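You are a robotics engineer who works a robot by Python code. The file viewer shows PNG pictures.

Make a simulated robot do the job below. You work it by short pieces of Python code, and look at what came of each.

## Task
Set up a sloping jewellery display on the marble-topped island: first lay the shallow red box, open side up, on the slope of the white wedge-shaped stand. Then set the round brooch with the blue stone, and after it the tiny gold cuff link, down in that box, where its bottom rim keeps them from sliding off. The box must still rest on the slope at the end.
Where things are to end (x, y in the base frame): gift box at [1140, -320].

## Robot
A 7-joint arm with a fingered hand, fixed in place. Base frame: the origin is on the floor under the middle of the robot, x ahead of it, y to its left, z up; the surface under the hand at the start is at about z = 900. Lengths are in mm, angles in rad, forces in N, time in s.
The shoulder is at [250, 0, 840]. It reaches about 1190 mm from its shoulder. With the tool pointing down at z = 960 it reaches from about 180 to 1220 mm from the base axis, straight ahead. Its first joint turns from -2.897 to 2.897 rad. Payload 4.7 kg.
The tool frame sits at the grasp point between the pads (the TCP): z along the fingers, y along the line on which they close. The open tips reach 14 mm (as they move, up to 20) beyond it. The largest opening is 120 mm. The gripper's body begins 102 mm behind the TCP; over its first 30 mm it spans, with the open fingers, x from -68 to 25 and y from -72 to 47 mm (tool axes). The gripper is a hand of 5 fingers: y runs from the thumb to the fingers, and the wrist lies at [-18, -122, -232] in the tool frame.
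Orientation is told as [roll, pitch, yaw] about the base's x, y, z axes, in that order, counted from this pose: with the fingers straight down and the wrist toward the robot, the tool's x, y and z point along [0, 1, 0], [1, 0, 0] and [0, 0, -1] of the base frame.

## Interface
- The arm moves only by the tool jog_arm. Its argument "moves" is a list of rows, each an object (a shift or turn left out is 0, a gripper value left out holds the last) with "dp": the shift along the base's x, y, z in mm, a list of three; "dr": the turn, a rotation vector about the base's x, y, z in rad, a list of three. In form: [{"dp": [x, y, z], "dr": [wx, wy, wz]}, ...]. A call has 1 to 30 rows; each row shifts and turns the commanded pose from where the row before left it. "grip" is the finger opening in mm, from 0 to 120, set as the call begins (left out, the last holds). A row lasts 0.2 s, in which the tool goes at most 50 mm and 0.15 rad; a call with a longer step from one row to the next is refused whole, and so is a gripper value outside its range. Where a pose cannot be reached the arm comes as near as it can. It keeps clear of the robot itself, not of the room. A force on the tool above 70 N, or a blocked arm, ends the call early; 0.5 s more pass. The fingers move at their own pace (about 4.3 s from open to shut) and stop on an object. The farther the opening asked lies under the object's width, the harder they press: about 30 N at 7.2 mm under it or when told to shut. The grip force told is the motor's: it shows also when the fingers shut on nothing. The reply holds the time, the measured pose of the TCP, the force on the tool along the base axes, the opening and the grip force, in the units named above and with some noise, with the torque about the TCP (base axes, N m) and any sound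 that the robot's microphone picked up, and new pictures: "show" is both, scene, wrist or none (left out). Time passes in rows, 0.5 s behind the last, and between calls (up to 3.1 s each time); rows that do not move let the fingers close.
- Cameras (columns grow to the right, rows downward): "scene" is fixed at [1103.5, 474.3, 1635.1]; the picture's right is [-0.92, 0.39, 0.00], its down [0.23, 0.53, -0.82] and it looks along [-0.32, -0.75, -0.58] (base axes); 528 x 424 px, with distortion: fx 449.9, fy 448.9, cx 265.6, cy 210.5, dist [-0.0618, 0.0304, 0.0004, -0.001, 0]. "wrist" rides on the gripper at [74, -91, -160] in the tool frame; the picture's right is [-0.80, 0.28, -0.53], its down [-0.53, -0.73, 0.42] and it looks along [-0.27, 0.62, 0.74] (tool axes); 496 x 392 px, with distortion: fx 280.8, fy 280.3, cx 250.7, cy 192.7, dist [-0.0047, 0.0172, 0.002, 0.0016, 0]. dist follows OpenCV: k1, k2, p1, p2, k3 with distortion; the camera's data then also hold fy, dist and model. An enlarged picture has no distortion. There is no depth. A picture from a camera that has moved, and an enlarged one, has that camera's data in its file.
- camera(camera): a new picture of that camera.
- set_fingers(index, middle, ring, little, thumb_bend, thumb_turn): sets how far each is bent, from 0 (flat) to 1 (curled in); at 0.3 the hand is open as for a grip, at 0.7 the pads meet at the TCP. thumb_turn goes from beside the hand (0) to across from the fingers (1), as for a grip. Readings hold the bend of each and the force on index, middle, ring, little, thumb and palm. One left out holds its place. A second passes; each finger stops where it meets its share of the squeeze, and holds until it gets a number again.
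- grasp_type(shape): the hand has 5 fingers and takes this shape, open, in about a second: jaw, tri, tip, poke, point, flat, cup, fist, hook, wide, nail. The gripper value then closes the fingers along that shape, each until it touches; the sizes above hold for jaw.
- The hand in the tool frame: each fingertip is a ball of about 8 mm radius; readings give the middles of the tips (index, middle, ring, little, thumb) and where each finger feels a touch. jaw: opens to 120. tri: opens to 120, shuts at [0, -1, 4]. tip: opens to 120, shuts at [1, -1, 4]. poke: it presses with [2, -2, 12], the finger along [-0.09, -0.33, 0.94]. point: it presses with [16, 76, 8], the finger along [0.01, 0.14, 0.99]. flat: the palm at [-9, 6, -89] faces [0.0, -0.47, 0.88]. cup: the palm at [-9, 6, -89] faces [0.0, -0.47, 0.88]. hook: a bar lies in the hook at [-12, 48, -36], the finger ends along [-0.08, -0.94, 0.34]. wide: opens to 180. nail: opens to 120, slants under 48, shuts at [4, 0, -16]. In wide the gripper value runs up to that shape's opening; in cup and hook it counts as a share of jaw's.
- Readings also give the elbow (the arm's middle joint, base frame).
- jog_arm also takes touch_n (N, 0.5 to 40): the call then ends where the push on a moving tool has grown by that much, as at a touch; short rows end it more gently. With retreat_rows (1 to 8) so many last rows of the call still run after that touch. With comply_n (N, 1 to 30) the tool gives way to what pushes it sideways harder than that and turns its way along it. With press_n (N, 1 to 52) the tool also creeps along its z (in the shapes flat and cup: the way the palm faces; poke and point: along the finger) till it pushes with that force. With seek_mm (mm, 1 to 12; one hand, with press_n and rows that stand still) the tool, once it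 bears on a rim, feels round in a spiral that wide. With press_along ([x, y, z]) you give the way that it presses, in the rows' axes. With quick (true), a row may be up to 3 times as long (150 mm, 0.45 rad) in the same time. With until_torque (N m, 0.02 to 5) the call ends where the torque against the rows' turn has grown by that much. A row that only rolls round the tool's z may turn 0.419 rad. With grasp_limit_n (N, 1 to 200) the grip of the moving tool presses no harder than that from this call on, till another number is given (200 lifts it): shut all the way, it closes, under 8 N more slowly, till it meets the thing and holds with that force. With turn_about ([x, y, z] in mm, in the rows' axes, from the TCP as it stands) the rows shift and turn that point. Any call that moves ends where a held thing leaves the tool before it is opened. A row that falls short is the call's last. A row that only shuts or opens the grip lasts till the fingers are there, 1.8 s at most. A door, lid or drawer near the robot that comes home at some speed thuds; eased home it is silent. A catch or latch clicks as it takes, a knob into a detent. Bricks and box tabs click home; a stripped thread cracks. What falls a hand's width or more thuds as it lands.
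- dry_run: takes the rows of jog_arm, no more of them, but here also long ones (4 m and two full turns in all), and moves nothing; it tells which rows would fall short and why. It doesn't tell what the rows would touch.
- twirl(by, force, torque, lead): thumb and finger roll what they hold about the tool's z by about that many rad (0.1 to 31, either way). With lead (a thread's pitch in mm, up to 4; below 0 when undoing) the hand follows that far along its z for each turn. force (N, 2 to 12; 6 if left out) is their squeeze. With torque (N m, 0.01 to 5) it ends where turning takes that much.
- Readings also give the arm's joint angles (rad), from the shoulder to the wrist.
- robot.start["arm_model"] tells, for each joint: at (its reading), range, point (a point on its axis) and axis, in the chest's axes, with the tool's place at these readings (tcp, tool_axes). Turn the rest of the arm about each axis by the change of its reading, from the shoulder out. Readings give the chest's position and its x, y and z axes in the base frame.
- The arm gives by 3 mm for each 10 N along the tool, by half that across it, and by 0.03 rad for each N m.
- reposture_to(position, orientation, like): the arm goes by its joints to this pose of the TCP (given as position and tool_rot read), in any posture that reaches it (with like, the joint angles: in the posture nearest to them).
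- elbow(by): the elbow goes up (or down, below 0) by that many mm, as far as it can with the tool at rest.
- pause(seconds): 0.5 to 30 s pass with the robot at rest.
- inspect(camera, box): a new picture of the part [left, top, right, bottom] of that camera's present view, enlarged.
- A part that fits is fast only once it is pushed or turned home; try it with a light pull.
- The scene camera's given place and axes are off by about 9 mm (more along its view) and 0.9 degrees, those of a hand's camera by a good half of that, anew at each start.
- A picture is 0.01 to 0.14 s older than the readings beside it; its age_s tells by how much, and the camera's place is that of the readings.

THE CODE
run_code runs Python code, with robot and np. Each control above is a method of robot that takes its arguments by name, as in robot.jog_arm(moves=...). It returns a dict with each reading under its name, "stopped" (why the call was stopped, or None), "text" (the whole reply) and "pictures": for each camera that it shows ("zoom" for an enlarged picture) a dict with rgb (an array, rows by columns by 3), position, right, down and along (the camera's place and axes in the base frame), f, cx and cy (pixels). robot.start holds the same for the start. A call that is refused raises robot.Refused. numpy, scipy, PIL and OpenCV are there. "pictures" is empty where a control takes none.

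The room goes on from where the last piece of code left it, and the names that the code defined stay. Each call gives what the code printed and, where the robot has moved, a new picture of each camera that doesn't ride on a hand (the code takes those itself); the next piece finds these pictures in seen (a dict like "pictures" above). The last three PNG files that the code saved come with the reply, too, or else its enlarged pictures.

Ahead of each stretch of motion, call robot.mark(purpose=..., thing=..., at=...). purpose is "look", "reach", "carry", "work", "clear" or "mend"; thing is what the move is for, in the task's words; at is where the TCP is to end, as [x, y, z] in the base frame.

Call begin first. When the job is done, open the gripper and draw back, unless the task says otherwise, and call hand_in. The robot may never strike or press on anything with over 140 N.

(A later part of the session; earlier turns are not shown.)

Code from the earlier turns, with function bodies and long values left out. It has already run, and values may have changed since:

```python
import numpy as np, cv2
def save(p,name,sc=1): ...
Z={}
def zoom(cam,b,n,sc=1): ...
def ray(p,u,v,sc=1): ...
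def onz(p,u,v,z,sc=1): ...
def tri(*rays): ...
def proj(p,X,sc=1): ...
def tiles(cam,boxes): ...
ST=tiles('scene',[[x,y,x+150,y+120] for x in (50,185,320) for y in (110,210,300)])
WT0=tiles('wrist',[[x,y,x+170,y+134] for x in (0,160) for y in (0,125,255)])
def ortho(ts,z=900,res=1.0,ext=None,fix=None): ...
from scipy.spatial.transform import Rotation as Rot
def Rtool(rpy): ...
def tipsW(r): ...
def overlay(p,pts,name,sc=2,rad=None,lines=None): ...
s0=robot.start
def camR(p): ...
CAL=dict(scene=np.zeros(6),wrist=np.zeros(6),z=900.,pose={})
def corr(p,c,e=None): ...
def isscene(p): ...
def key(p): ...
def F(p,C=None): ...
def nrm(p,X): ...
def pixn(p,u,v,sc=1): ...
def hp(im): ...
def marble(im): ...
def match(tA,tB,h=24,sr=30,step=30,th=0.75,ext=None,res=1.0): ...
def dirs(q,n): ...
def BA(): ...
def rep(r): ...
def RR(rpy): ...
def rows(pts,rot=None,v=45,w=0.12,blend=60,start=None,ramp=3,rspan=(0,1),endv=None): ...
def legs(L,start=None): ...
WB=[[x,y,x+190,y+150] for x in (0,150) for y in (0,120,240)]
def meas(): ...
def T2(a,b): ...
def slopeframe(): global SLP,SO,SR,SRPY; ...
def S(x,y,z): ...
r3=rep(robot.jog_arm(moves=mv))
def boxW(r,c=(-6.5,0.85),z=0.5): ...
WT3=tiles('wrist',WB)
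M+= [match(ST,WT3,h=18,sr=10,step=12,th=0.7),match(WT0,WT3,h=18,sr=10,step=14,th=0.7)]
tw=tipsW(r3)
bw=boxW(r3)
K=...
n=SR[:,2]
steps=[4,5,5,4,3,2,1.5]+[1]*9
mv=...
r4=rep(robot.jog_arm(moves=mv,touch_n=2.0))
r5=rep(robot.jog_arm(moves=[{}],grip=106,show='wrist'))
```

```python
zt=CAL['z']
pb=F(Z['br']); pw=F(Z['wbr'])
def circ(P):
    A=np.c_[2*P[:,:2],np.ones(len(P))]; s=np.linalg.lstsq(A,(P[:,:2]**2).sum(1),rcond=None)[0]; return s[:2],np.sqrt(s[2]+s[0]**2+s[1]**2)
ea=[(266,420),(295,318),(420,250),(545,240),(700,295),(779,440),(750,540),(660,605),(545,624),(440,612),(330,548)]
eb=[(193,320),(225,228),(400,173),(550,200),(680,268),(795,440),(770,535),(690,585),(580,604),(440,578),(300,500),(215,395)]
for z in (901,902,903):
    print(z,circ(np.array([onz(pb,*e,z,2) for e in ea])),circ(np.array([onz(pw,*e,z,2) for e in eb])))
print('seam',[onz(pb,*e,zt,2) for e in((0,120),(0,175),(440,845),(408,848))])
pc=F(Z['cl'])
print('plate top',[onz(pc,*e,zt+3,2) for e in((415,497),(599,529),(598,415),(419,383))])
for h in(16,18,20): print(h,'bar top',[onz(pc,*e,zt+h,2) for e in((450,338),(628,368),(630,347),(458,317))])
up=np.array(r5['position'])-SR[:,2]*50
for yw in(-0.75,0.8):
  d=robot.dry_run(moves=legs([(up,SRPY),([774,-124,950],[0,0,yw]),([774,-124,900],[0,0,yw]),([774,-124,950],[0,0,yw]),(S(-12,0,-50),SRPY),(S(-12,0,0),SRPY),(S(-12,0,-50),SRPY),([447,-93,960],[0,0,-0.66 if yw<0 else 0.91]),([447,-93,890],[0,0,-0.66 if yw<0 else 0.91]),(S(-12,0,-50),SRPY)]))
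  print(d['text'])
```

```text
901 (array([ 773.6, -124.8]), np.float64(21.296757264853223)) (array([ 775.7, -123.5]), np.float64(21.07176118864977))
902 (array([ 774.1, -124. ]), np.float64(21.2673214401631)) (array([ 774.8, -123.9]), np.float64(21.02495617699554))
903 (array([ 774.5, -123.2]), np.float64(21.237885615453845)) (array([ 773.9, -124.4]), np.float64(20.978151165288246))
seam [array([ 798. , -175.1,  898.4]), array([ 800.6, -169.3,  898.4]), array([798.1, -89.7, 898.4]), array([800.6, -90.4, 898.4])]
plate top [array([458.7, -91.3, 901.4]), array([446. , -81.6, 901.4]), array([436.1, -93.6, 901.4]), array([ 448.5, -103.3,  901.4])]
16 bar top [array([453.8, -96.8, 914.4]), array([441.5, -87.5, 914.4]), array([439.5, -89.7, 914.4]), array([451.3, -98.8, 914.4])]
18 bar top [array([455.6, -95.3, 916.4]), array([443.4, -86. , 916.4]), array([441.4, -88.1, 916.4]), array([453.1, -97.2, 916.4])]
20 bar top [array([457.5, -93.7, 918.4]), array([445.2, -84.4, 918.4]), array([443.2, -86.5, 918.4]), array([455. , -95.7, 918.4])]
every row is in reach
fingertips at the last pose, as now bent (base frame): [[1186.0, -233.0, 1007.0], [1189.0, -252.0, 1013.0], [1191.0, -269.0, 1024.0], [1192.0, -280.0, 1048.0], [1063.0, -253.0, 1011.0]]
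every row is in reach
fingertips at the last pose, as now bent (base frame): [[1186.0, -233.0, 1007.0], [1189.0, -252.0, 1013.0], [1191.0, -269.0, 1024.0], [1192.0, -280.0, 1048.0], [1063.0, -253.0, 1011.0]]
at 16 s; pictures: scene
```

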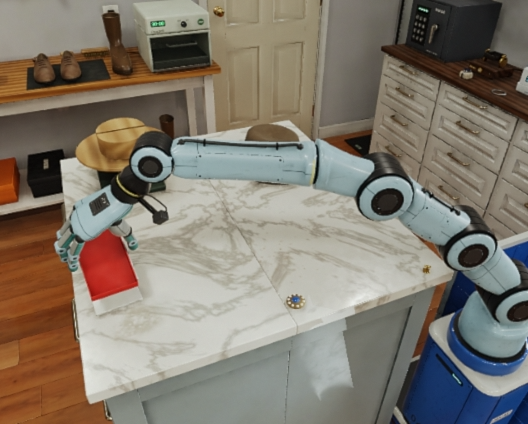

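```python
up=np.array(r5['position'])-SR[:,2]*55
robot.mark(purpose='clear',thing='shallow red box',at=[float(x) for x in up])
r=rep(robot.jog_arm(moves=rows([up],None,v=22,ramp=2)))
robot.mark(purpose='reach',thing='round brooch with the blue stone',at=[772,-127,892])
r=rep(robot.grasp_type(shape='nail'))
mv=rows([[1000,-235,1060],[790,-133,1010],[771.7,-127,940]],[0,0,-0.7],v=45,blend=70,rspan=(0.05,0.9)); print(len(mv))
r6=rep(robot.jog_arm(moves=mv,grip=48))
Z['w6']=robot.camera(camera='wrist')['pictures']['wrist']
WT6=tiles('wrist',WB)
zoom('scene',[245,225,355,320],'h6')
t=np.linspace(0,2*np.pi,40); BR=np.c_[774.3+21.15*np.cos(t),-124+21.15*np.sin(t),0*t+902.3]
overlay(F(Z['w6']),tipsW(r6),'a.png',rad=8,lines=[BR])
overlay(F(Z['h6']),tipsW(r6),'b.png',rad=8,lines=[BR])
zoom('scene',[50,200,170,320],'bx6',2)
```

```text
t 17.0 pos [1132.9, -299.0, 1055.3] rot [-0.318, -0.004, 0.104] F [0.5, 0.4, 0.5] w 105.7 gf 0.1 stopped None
  ff [0.0, 0.1, 0.0, 0.0, 0.0, 0.0] tips [[7.5, 60.7, 5.1], [-13.6, 62.1, 5.0], [-32.9, 62.6, 1.4], [-51.6, 62.0, -18.5], [0.2, -62.8, 2.1]] q [0.326, 0.827, -0.038, 0.564, 0.028, 1.073, -0.543] elbow [612.1, -122.1, 1144.3]
   joints allow a turn about the tool's z of [1.396, -0.175]
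t 17.9 pos [1132.9, -298.8, 1055.7] rot [-0.321, -0.007, 0.104] F [-1.3, 0.8, 1.1] w 109.8 gf 0.0 stopped None
  ff [0.0, 0.0, 0.0, 0.1, 0.0, 0.1] tips [[-0.1, 68.3, 3.1], [-10.6, -3.2, -54.2], [-30.4, -8.7, -61.7], [-44.4, -10.3, -65.9], [0.3, -69.3, 2.2]] q [0.326, 0.829, -0.038, 0.562, 0.028, 1.073, -0.541] elbow [612.0, -124.2, 1144.8]
   the upper arm leant on something, up to 7 N 
13
t 21.4 pos [772.3, -124.8, 939.8] rot [0.0, 0.0, -0.693] F [-0.9, -0.9, 0.2] w 48.3 gf 0.1 stopped None
  ff [0.1, 0.0, 0.0, 0.0, 0.0, 0.0] tips [[1.2, 32.9, -15.9], [-11.7, -3.4, -55.9], [-30.3, -7.3, -65.7], [-44.0, -10.4, -72.9], [0.9, -33.2, -17.2]] q [0.145, -0.291, 0.442, 1.838, -0.541, 0.654, 0.897] elbow [260.0, 0.8, 1304.8]
   joints allow a turn about the tool's z of [2.443, -0.349]
   the upper arm leant on something, up to 7 N 
h6 {'f': 1993.8, 'cx': 110.2, 'cy': -64.4} (425, 528, 3)
bx6 {'f': 1567.3, 'cx': 811.6, 'cy': 37.0} (425, 528, 3)
at 21 s; pictures: scene, a.png, b.png, bx6.png
```

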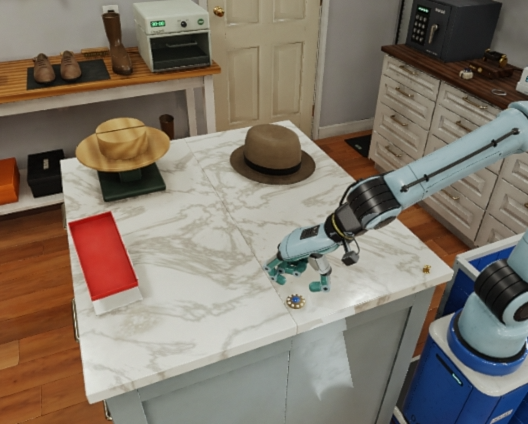

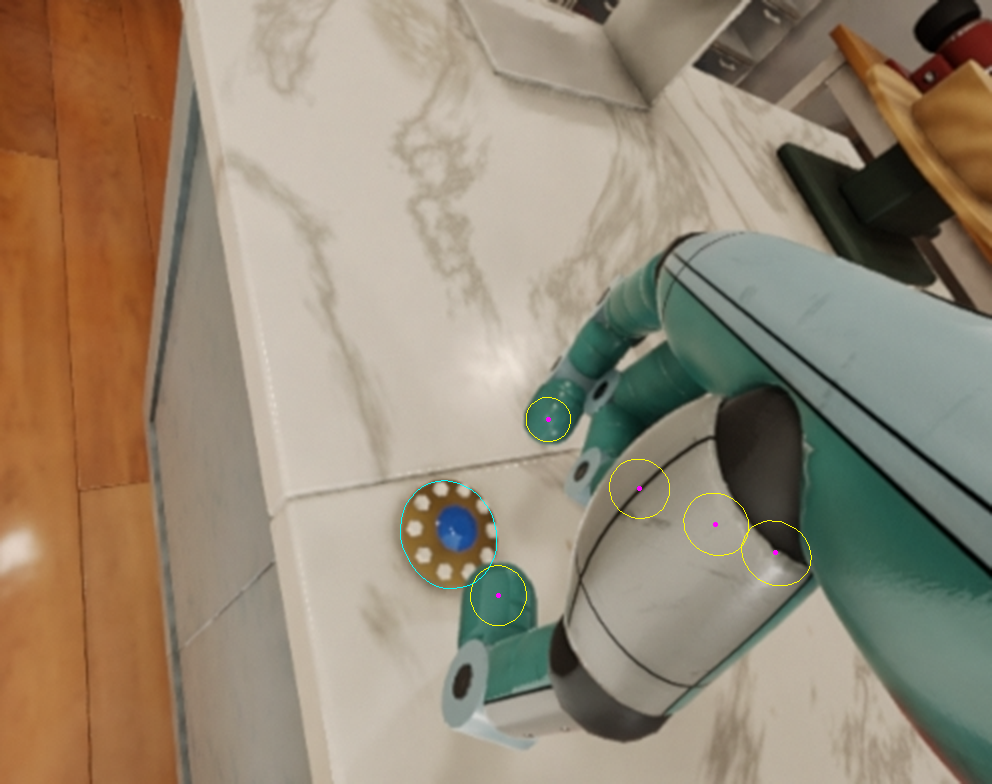

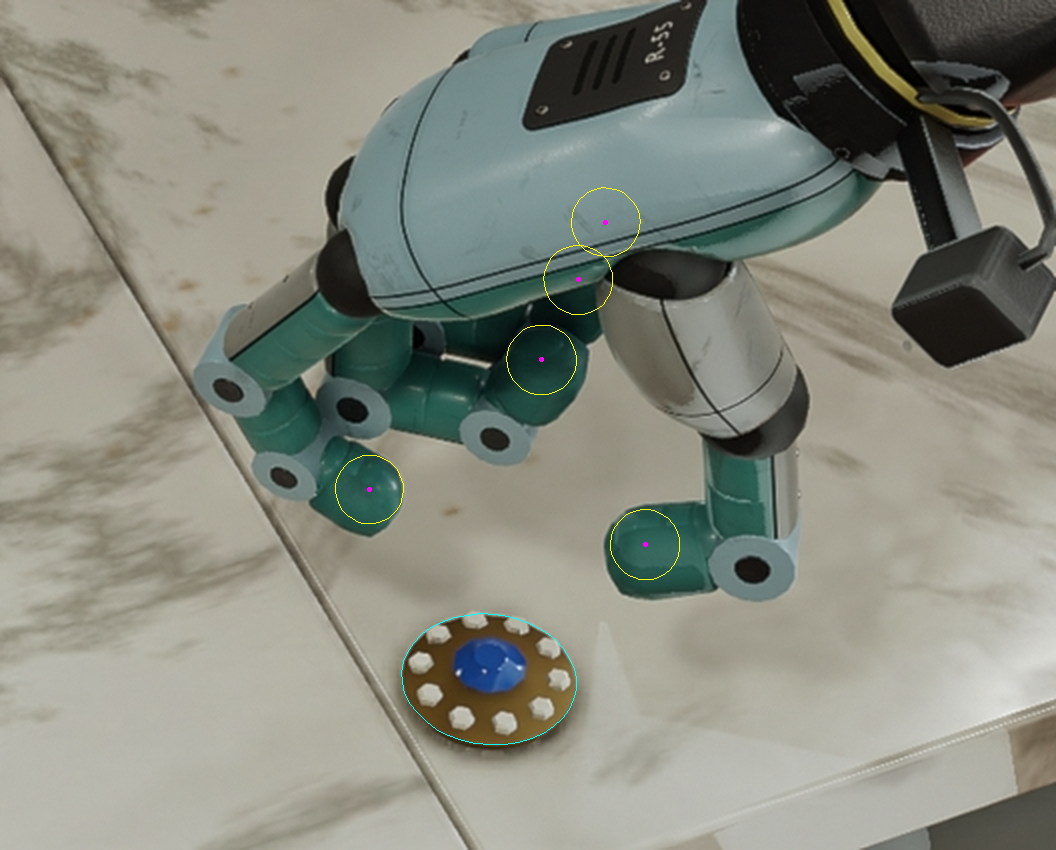

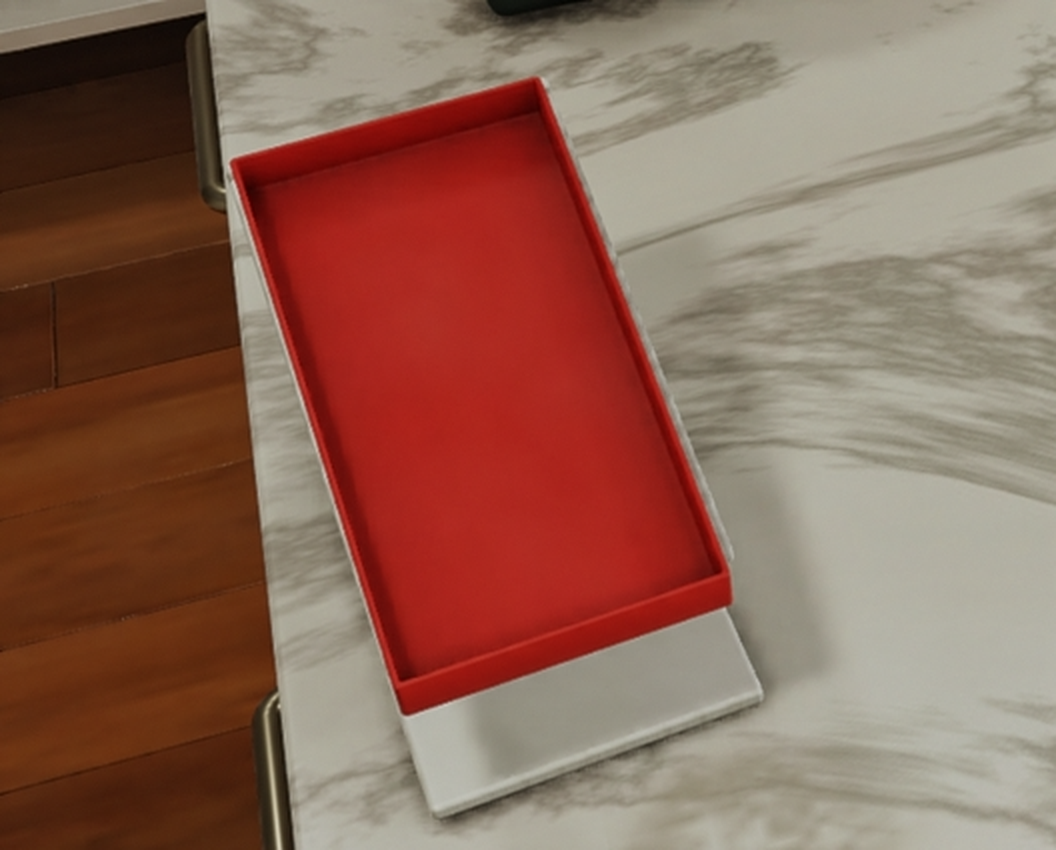

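```python
print(r6['text'])
Rt=Rtool(r6['tool_rot'])
zoom('wrist',[200,130,330,385],'w6z',2)
for k,(a,b) in dict(thumbIP=((752,569),(462,682)),idxDIP=((283,477),(556,366)),idxPIP=((228,390),(603,295)),midDIP=((494,439),(583,470)),midPIP=((352,409),(602,388))).items():
    X,e=tri(ray(F(Z['h6']),*a,2),ray(F(Z['w6']),*b,2)); print(k,(X-r6['position'])@Rt,e)
am=s0['arm_model']; CH=np.array([250,0,840.])
def fk(q):
    R=np.eye(3);t=np.zeros(3);P=[]
    for i in range(7):
        p=np.array(am['point'][i]);P.append(R@p+t+CH)
        Ri=Rot.from_rotvec(np.array(am['axis'][i])*(q[i]-am['at'][i])).as_matrix()
        t=t+R@(p-Ri@p);R=R@Ri
    return R@np.array(am['tcp'])+t+CH,R@np.array(am['tool_axes']).T,np.array(P)
print(fk(r6['joint angles'])[0],fk(r5['joint angles'])[0],r5['position'])
zoom('scene',[420,240,490,300],'corner',2)
print(onz(F(s0['pictures']['scene']),454,270,zt))
def clear(q,c):
    P=fk(q)[2]; d=P[2]-P[1]; d/=np.linalg.norm(d); return np.linalg.norm(np.cross(c-P[1],d))
CO=onz(F(s0['pictures']['scene']),454,270,zt)
for q in (r3['joint angles'],r5['joint angles'],[0.326, 0.829, -0.038, 0.562, 0.028, 1.073, -0.541]): print(q[:3],clear(q,CO))
zoom('scene',[255,255,335,315],'h6z',2)
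```

```text
time_s: 21.4
position: [772.3, -124.8, 939.8]
tool_rot: [0.0, 0.0, -0.693]
ft_force: [-0.9, -0.9, 0.2]
ft_torque: [-0.03, -0.02, -0.03]
grip_width: 48.3
gripper_force: 0.1
shape: nail
bend: [0.63, 0.93, 0.95, 0.96, 0.42, 1.0]
finger forces: [0.1, 0.0, 0.0, 0.0, 0.0, 0.0]
fingertips: [[1.2, 32.9, -15.9], [-11.7, -3.4, -55.9], [-30.3, -7.3, -65.7], [-44.0, -10.4, -72.9], [0.9, -33.2, -17.2]]
joint angles: [0.145, -0.291, 0.442, 1.838, -0.541, 0.654, 0.897]
elbow: [260.0, 0.8, 1304.8]
joints allow a turn about the tool's z of: [2.443, -0.349]
the upper arm leant on something, up to 7 N
chest position: [251.1, -0.4, 839.3]
chest axes: [[1.0, 0.0, -0.0001], [0.0, 1.0, 0.0], [0.0001, 0.0, 1.0]]
w6z {'f': 428.0, 'cx': 226.3, 'cy': 95.9} (388, 496, 3)
thumbIP [  6.2 -58.8 -22.2] [0.0, 0.0]
idxDIP [  7.1  52.7 -20.3] [0.4, 0.4]
idxPIP [ 11.9  65.1 -49.5] [0.7, 0.7]
midDIP [ -3.9   5.3 -36.7] [0.9, 0.9]
midPIP [ -3.7  39.3 -37. ] [0.9, 0.9]
[ 772.1 -125.2  939.2] [1134.3 -315.2 1003.1] [1134.9, -315.4, 1002.9]
corner {'f': 3113.3, 'cx': -1065.0, 'cy': -206.2} (425, 528, 3)
[382.4 -69.3 898.4]
[0.335, 0.784, 0.005] 67.33574143020965
[0.346, 0.77, 0.038] 68.92114904789702
[0.326, 0.829, -0.038] 61.48003836854058
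h6z {'f': 2955.6, 'cx': 69.4, 'cy': -279.8} (425, 528, 3)
at 21 s; pictures: w6z.png, corner.png, h6z.png
```

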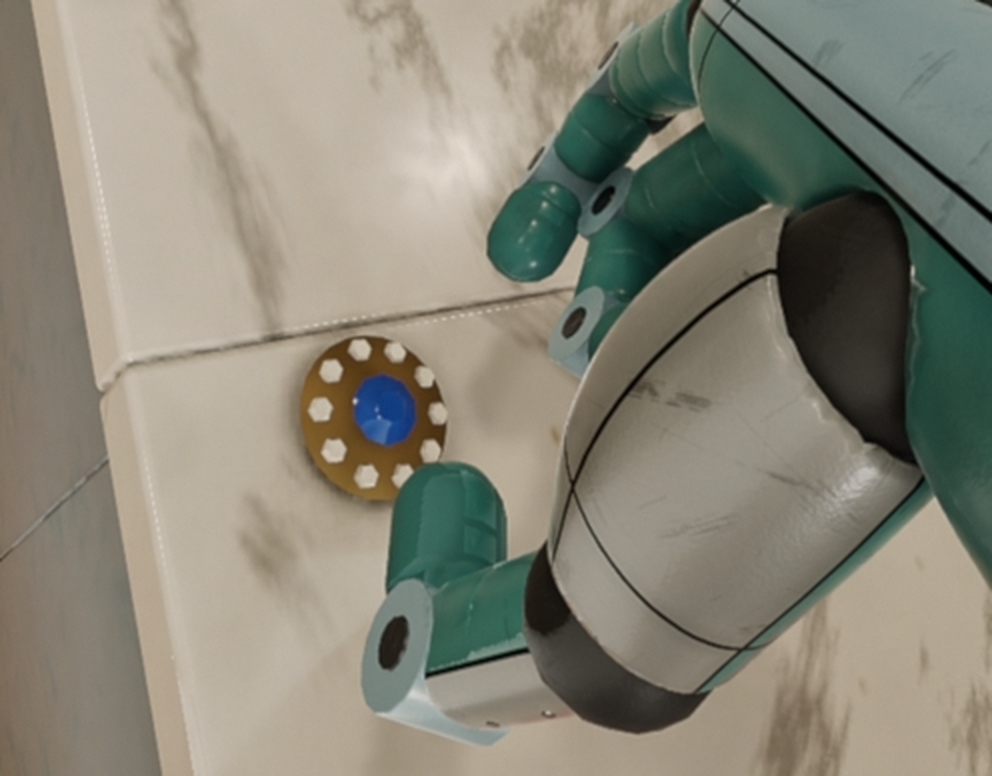

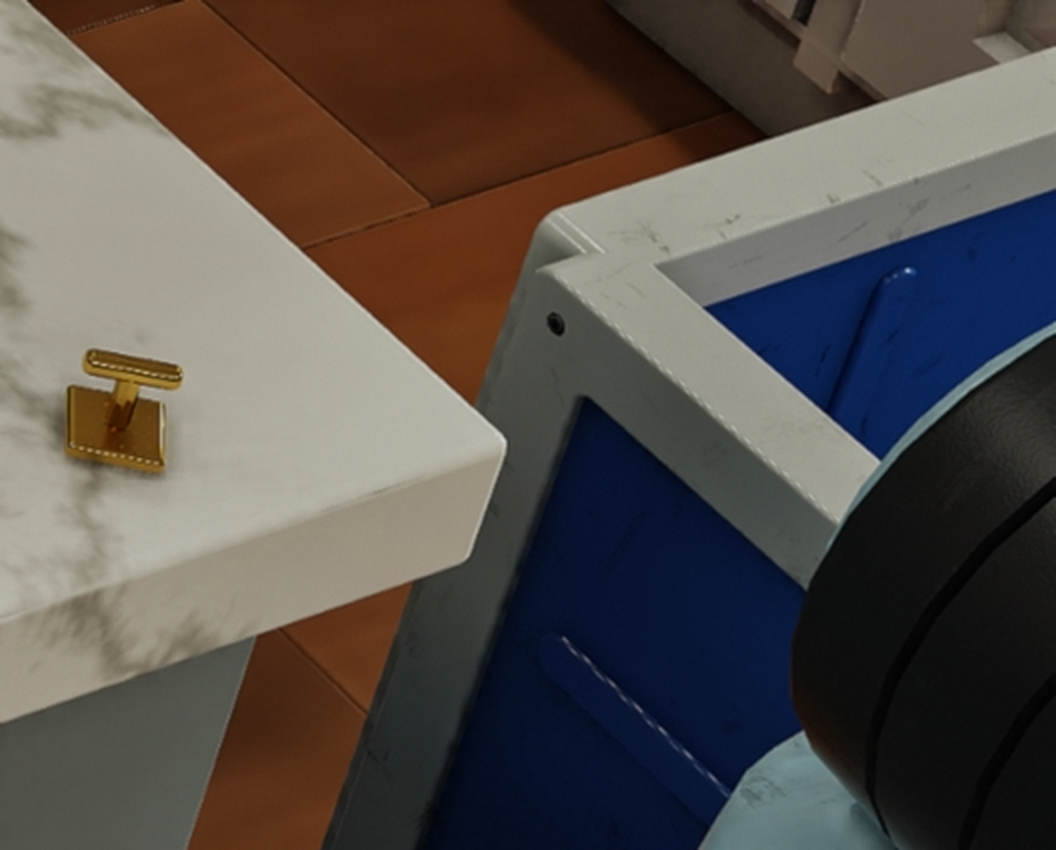

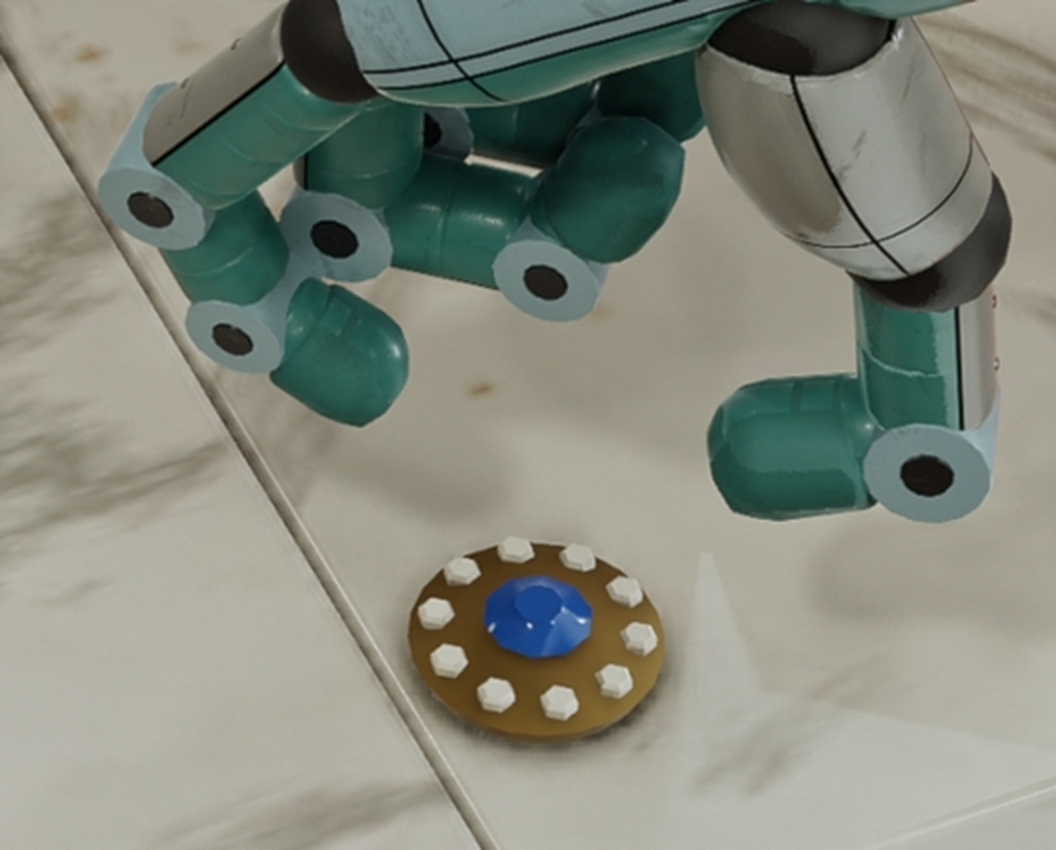

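```python
robot.mark(purpose='reach',thing='round brooch with the blue stone',at=[773.6,-124.7,891])
r7=rep(robot.jog_arm(moves=rows([[773.6,-124.7,898]],None,v=14,ramp=2)))
zoom('scene',[265,275,330,325],'h7')
zoom('wrist',[205,195,325,310],'w7')
overlay(F(Z['w7']),tipsW(r7),'a.png',rad=8,lines=[BR])
overlay(F(Z['h7']),tipsW(r7),'b.png',rad=8,lines=[BR])
print((np.array([774.3,-124,898.4])-r7['position'])@Rtool(r7['tool_rot']))
```

```text
t 22.6 pos [773.3, -125.9, 897.2] rot [0.0, 0.002, -0.693] F [0.1, 0.2, 0.0] w 48.3 gf 0.1 stopped None
  ff [0.0, 0.1, 0.1, 0.0, 0.0, 0.0] tips [[1.2, 32.9, -15.9], [-11.7, -3.4, -55.9], [-30.3, -7.3, -65.7], [-44.0, -10.4, -72.9], [0.9, -33.2, -17.2]] q [0.145, -0.288, 0.499, 1.864, -0.607, 0.581, 0.979] elbow [270.0, -3.8, 1304.0]
   joints allow a turn about the tool's z of [2.443, -0.175]
h7 {'f': 3634.7, 'cx': 4.7, 'cy': -514.9} (425, 528, 3)
w7 {'f': 947.1, 'cx': 199.9, 'cy': -7.8} (388, 496, 3)
[ 2.1 -0.4 -1.2]
at 23 s; pictures: scene, w7.png, a.png, b.png
```

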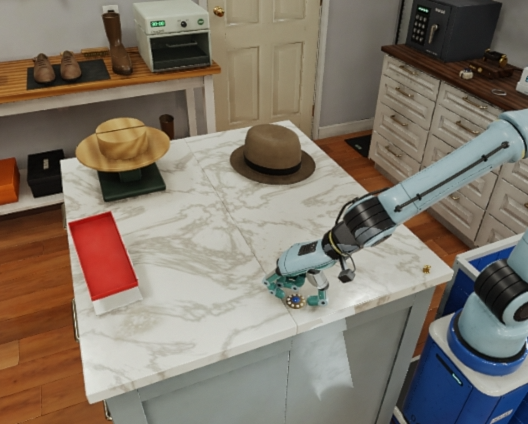

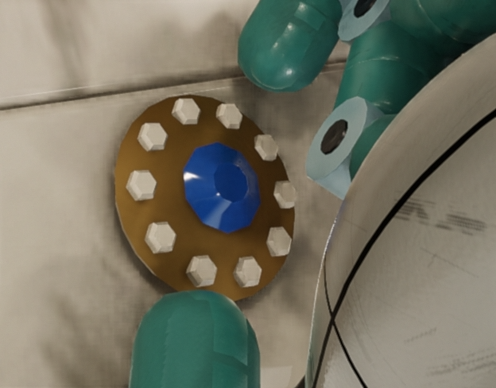

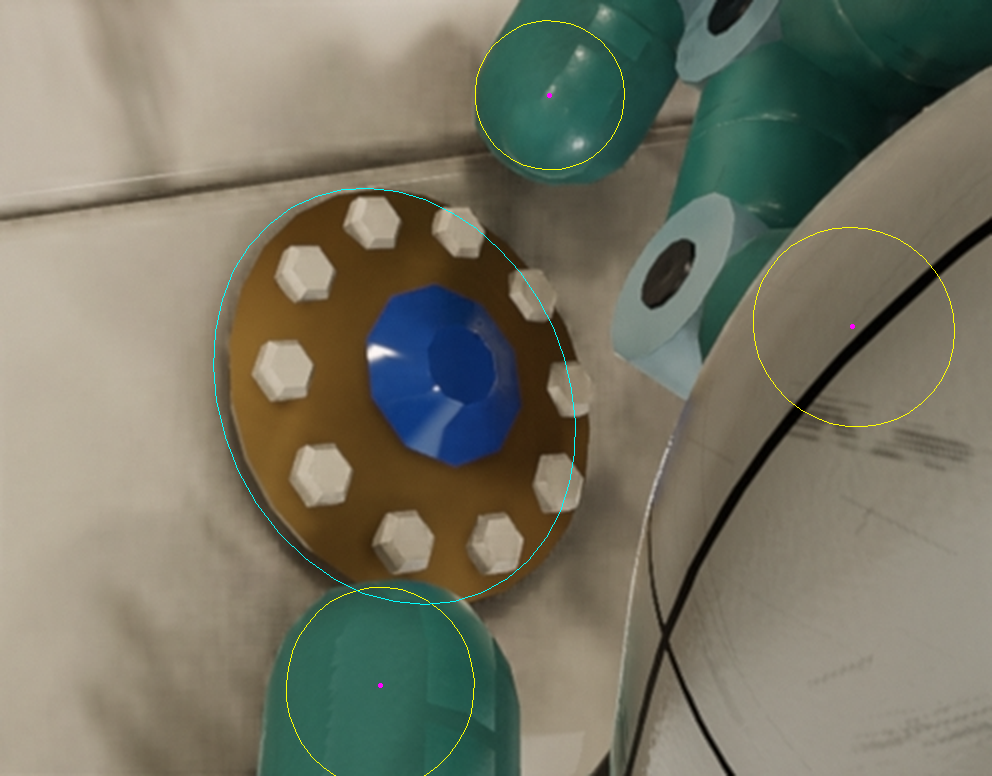

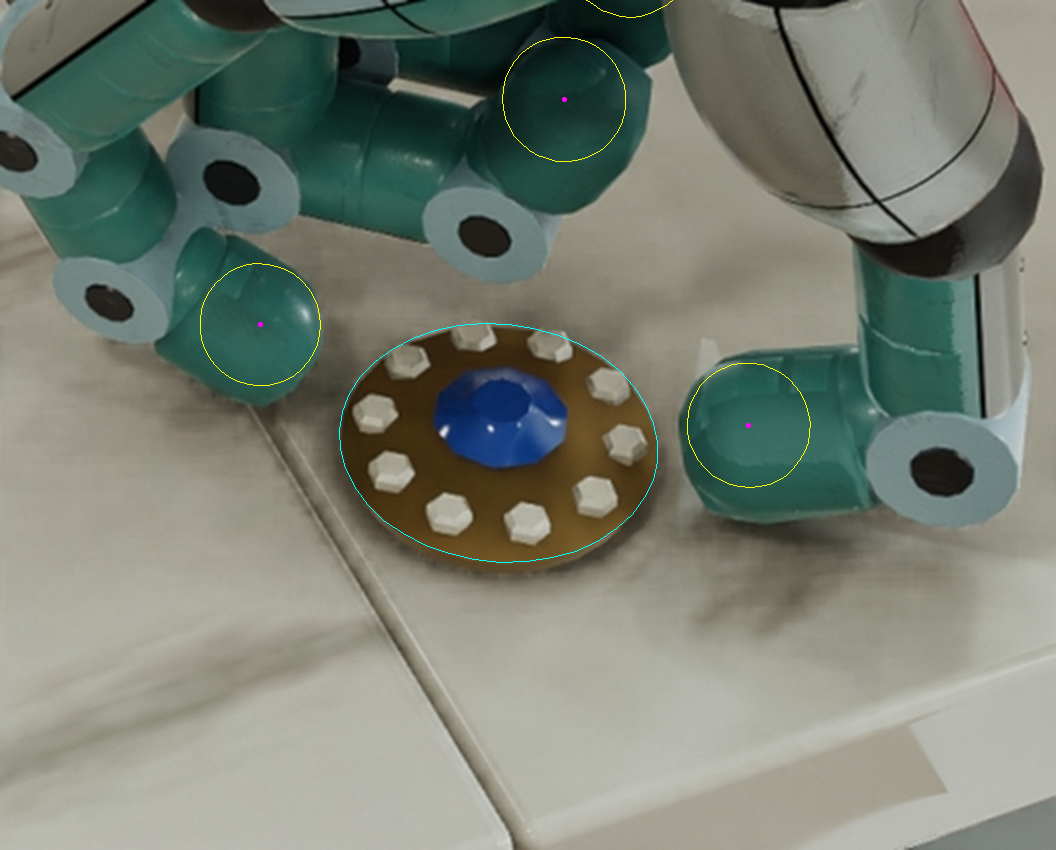

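```python
X,e=tri(ray(F(Z['h7']),502,400,2),ray(F(Z['w7']),460,365,2)); print(X,e,(X-r7['position'])@Rtool(r7['tool_rot']))
r8=rep(robot.jog_arm(moves=[{}]*6,press_n=3))
fz=r8.get('mean force',r8['ft_force'])[2]
if r8['stopped'] is None and 889<r8['position'][2]<894.5 and fz>1.0:
    r9=rep(robot.jog_arm(moves=[{}]*6,grip=0,grasp_limit_n=5,press_n=3))
zoom('scene',[265,275,330,325],'h8',2)
zoom('wrist',[205,195,325,310],'w8',2)
```

```text
[ 773.9 -125.3  909.6] [0.7, 0.7] [  0.9   0.  -12.4]
t 23.9 pos [773.4, -125.0, 894.0] rot [0.0, -0.002, -0.693] F [-0.2, -0.2, 2.5] w 48.2 gf 0.0 stopped None
  ff [2.7, 0.0, 0.0, 0.0, 0.0, 0.0] tips [[1.5, 32.0, -14.1], [-11.7, -3.4, -55.9], [-30.3, -7.3, -65.7], [-44.0, -10.4, -72.9], [0.9, -33.2, -17.2]] q [0.147, -0.288, 0.508, 1.868, -0.621, 0.569, 0.993] elbow [274.1, -2.9, 1299.9]
   mean force [-0.03, -0.11, 0.5]
   touch [[5.5, 29.1, -5.9], None, None, None, None]
   joints allow a turn about the tool's z of [2.443, -0.175]
h8 {'f': 3634.7, 'cx': 4.7, 'cy': -514.9} (425, 528, 3)
w8 {'f': 947.1, 'cx': 199.9, 'cy': -7.8} (388, 496, 3)
at 24 s; pictures: scene, h8.png, w8.png
```

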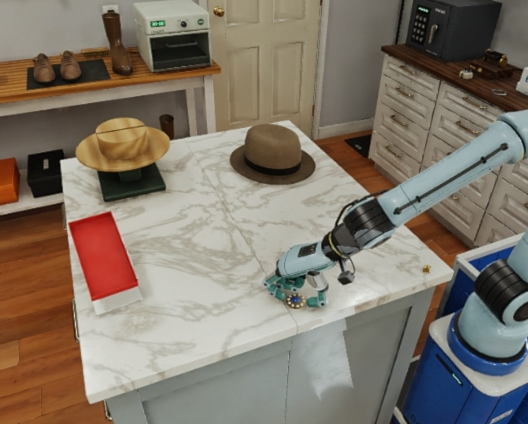

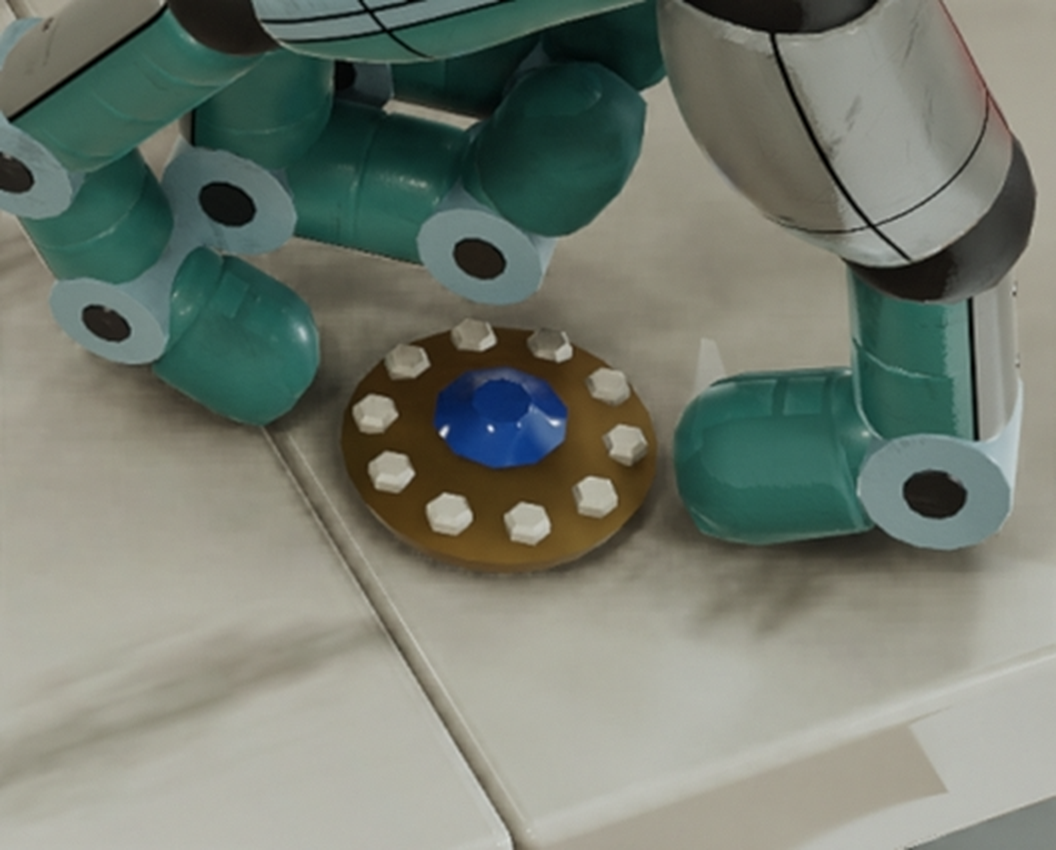

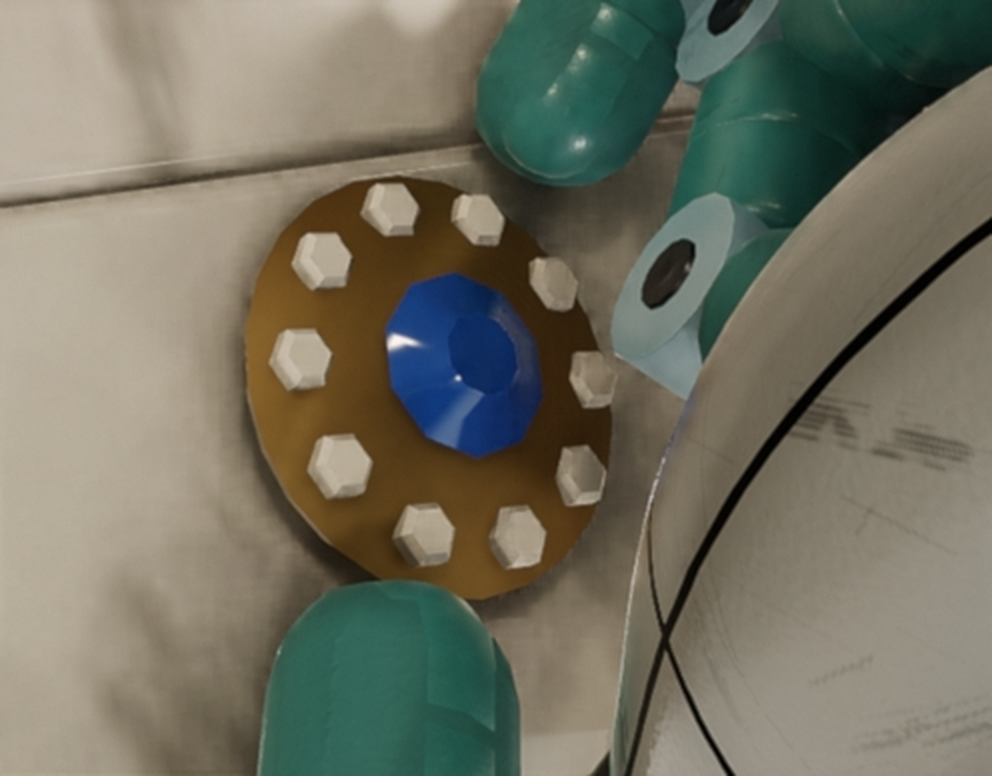

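```python
r9=rep(robot.jog_arm(moves=[{}]*7,grip=0,grasp_limit_n=5,press_n=3))
zoom('scene',[265,275,330,325],'h9',2)
zoom('wrist',[205,195,325,310],'w9',2)
```

```text
t 26.1 pos [773.0, -124.5, 894.3] rot [0.0, 0.0, -0.693] F [-1.2, 0.4, 3.0] w 34.9 gf 5.1 stopped None
  ff [5.0, 0.0, 0.0, 0.0, 5.7, 0.1] tips [[3.0, 24.6, -15.3], [-10.0, -4.1, -68.5], [-29.6, -5.9, -76.3], [-43.3, -6.3, -82.0], [1.8, -26.7, -16.4]] q [0.147, -0.288, 0.506, 1.868, -0.616, 0.571, 0.99] elbow [278.3, -4.1, 1304.5]
   mean force [-0.45, -0.21, 3.82]
   touch [[1.6, 21.6, -9.3], None, None, None, [1.3, -21.9, -9.1]]
   joints allow a turn about the tool's z of [2.443, -0.175]
h9 {'f': 3634.7, 'cx': 4.7, 'cy': -514.9} (425, 528, 3)
w9 {'f': 947.1, 'cx': 199.9, 'cy': -7.8} (388, 496, 3)
at 26 s; pictures: scene, h9.png, w9.png
```

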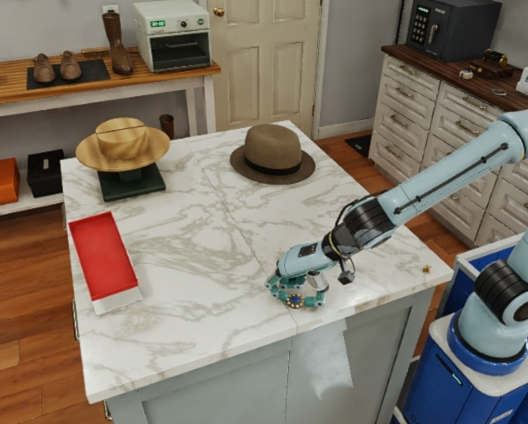

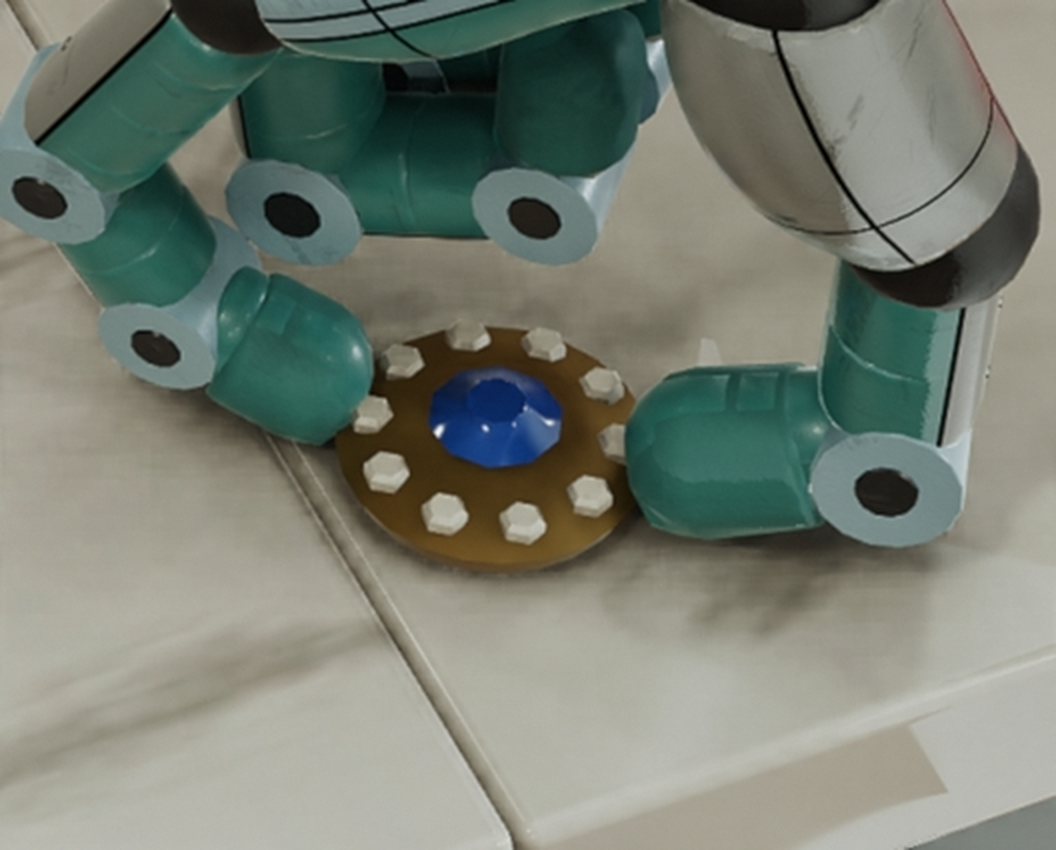

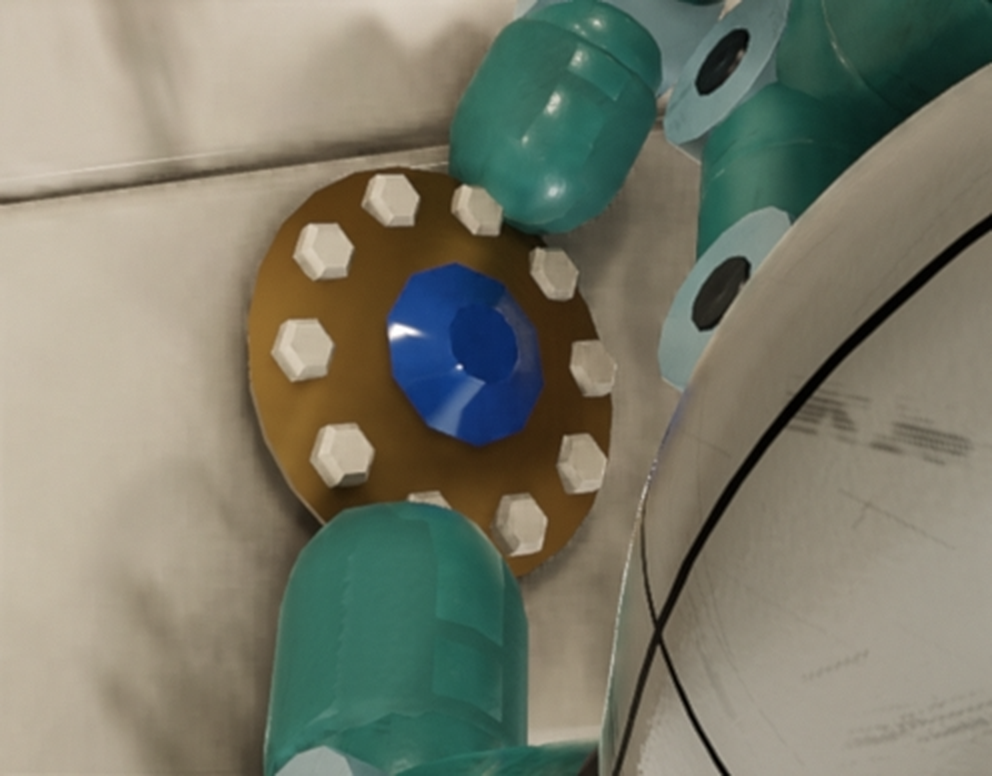

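```python
robot.mark(purpose='carry',thing='round brooch with the blue stone',at=[1120,-262,972])
r10=rep(robot.jog_arm(moves=[dict(dp=[0,0,z]) for z in (4,8,8,8)]))
zoom('scene',[265,265,330,315],'h10',2)
zoom('wrist',[205,195,325,310],'w10',2)
```

```text
t 27.5 pos [774.0, -126.0, 921.1] rot [0.0, 0.0, -0.693] F [0.6, 0.4, -0.5] w 34.1 gf 5.0 stopped None
  ff [3.7, 0.1, 0.0, 0.0, 3.8, 0.0] tips [[3.0, 24.6, -15.3], [-10.0, -4.1, -68.5], [-29.6, -5.9, -76.3], [-43.3, -6.3, -82.0], [3.3, -26.1, -16.2]] q [0.147, -0.29, 0.468, 1.848, -0.567, 0.623, 0.929] elbow [266.0, -0.7, 1305.4]
   touch [[1.2, 19.4, -7.7], None, None, None, [1.0, -19.0, -9.6]]
   joints allow a turn about the tool's z of [2.443, -0.175]
h10 {'f': 3634.7, 'cx': 4.7, 'cy': -433.5} (425, 528, 3)
w10 {'f': 947.1, 'cx': 199.9, 'cy': -7.8} (388, 496, 3)
at 27 s; pictures: scene, h10.png, w10.png
```

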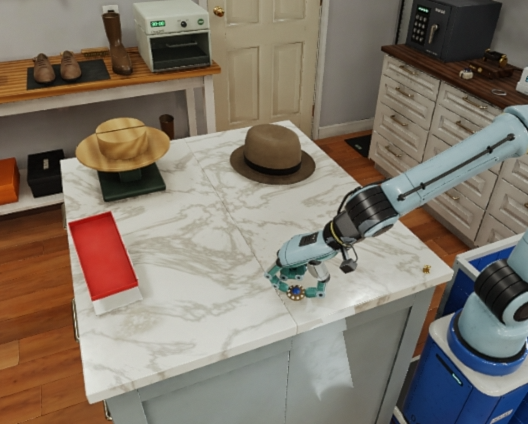

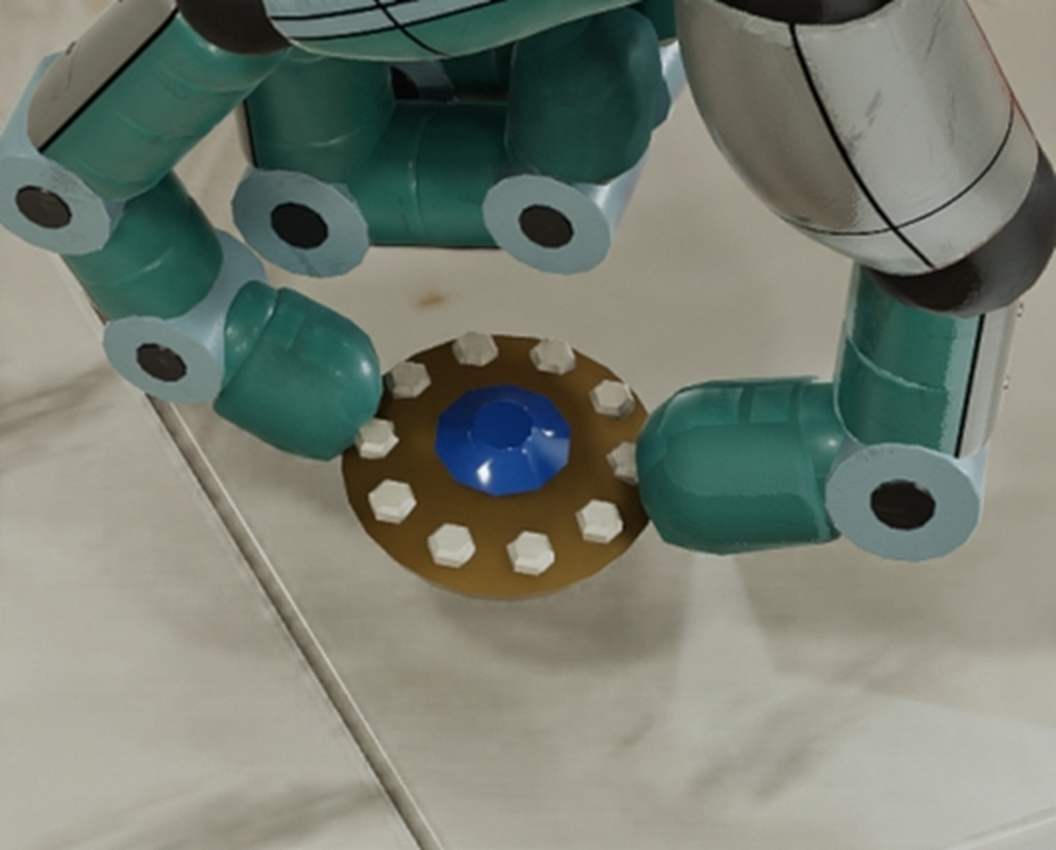

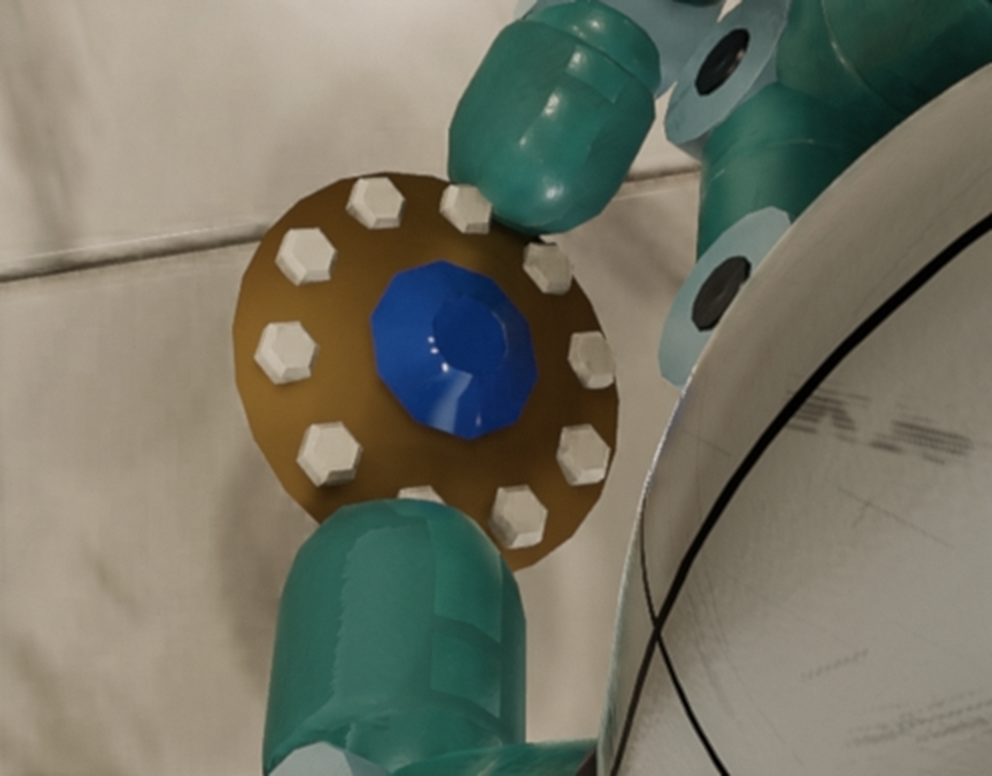

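```python
Rt=Rtool(r10['tool_rot']); P10=np.array(r10['position'])
pr={'stone':((502,425),(467,333)),'p1':((376,437),(464,206)),'p2':((392,499),(374,200)),'p3':((452,543),(306,253)),'p4':((531,551),(287,349)),'p5':((600,519),(331,449)),'p7':((612,396),(519,511)),'p8':((552,353),(584,450)),'p9':((476,346),(592,356)),'p10':((409,378),(548,265))}
PT={}
for k,(a,b) in pr.items():
    X,e=tri(ray(F(Z['h10']),*a,2),ray(F(Z['w10']),*b,2)); PT[k]=(X-P10)@Rt; print(k,PT[k],e)
A=np.array([v for k,v in PT.items() if k!='stone']); print(np.linalg.lstsq(np.c_[A[:,:2],np.ones(len(A))],A[:,2],rcond=None)[0].tolist())
def onplane(p,u,v,O,N,sc=2):
    o,d=ray(p,u,v,sc); return o+d*((O-o)@N)/(d@N)
for k,uv,xs in (('DIP',(161,361),(9,11,13)),('PIP',(43,207),(12,14,16)),('IP',(902,503),(7,9,11))):
    print(k,[(onplane(F(Z['h10']),*uv,P10+Rt[:,0]*x,Rt[:,0])-P10)@Rt for x in xs])
zoom('scene',[50,200,170,320],'bx10',2)
for uv in((731,572),(395,684),(231,160),(540,77)): print('rim',(onplane(F(Z['bx6']),*uv,S(0,0,-17.3),SR[:,2])-SO)@SR)
zoom('wrist',[215,145,315,235],'wi',2)
zoom('wrist',[200,270,300,370],'wth',2)
```

```text
stone [  1.2   0.4 -13.9] [0.1, 0.1]
p1 [ 3.6 16.5 -9.1] [0.1, 0.1]
p2 [12.8 11.9 -8.2] [0.0, 0.0]
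p3 [17.4  2.7 -7.5] [0.0, 0.0]
p4 [15.6 -7.3 -7.3] [0.0, 0.0]
p5 [  8.3 -14.7  -8.3] [0.0, 0.0]
p7 [-11.4 -11.7 -10.6] [0.1, 0.1]
p8 [-16.5  -2.4 -10.9] [0.1, 0.1]
p9 [-14.5   7.5 -11.2] [0.1, 0.1]
p10 [ -7.   14.8 -10.4] [0.2, 0.2]
[0.11135192680711785, -0.01594463366974974, -9.34882969012093]
DIP [array([  9. ,  44.4, -19.9]), array([ 11. ,  43.9, -21.9]), array([ 13. ,  43.4, -24. ])]
PIP [array([ 12. ,  59.9, -45.9]), array([ 14. ,  59.3, -47.9]), array([ 16. ,  58.8, -49.9])]
IP [array([  7. , -53. , -21.8]), array([  9. , -53.2, -23.8]), array([ 11. , -53.4, -25.9])]
bx10 {'f': 1567.3, 'cx': 811.6, 'cy': 37.0} (425, 528, 3)
rim [ 14.7 -45.3 -17.3]
rim [ 13.4  48.8 -17.3]
rim [-178.2   47.4  -17.3]
rim [-177.5  -46.2  -17.3]
wi {'f': 1207.2, 'cx': 186.5, 'cy': 205.8} (388, 496, 3)
wth {'f': 1093.8, 'cx': 250.9, 'cy': -301.1} (388, 496, 3)
at 27 s; pictures: bx10.png, wi.png, wth.png
```

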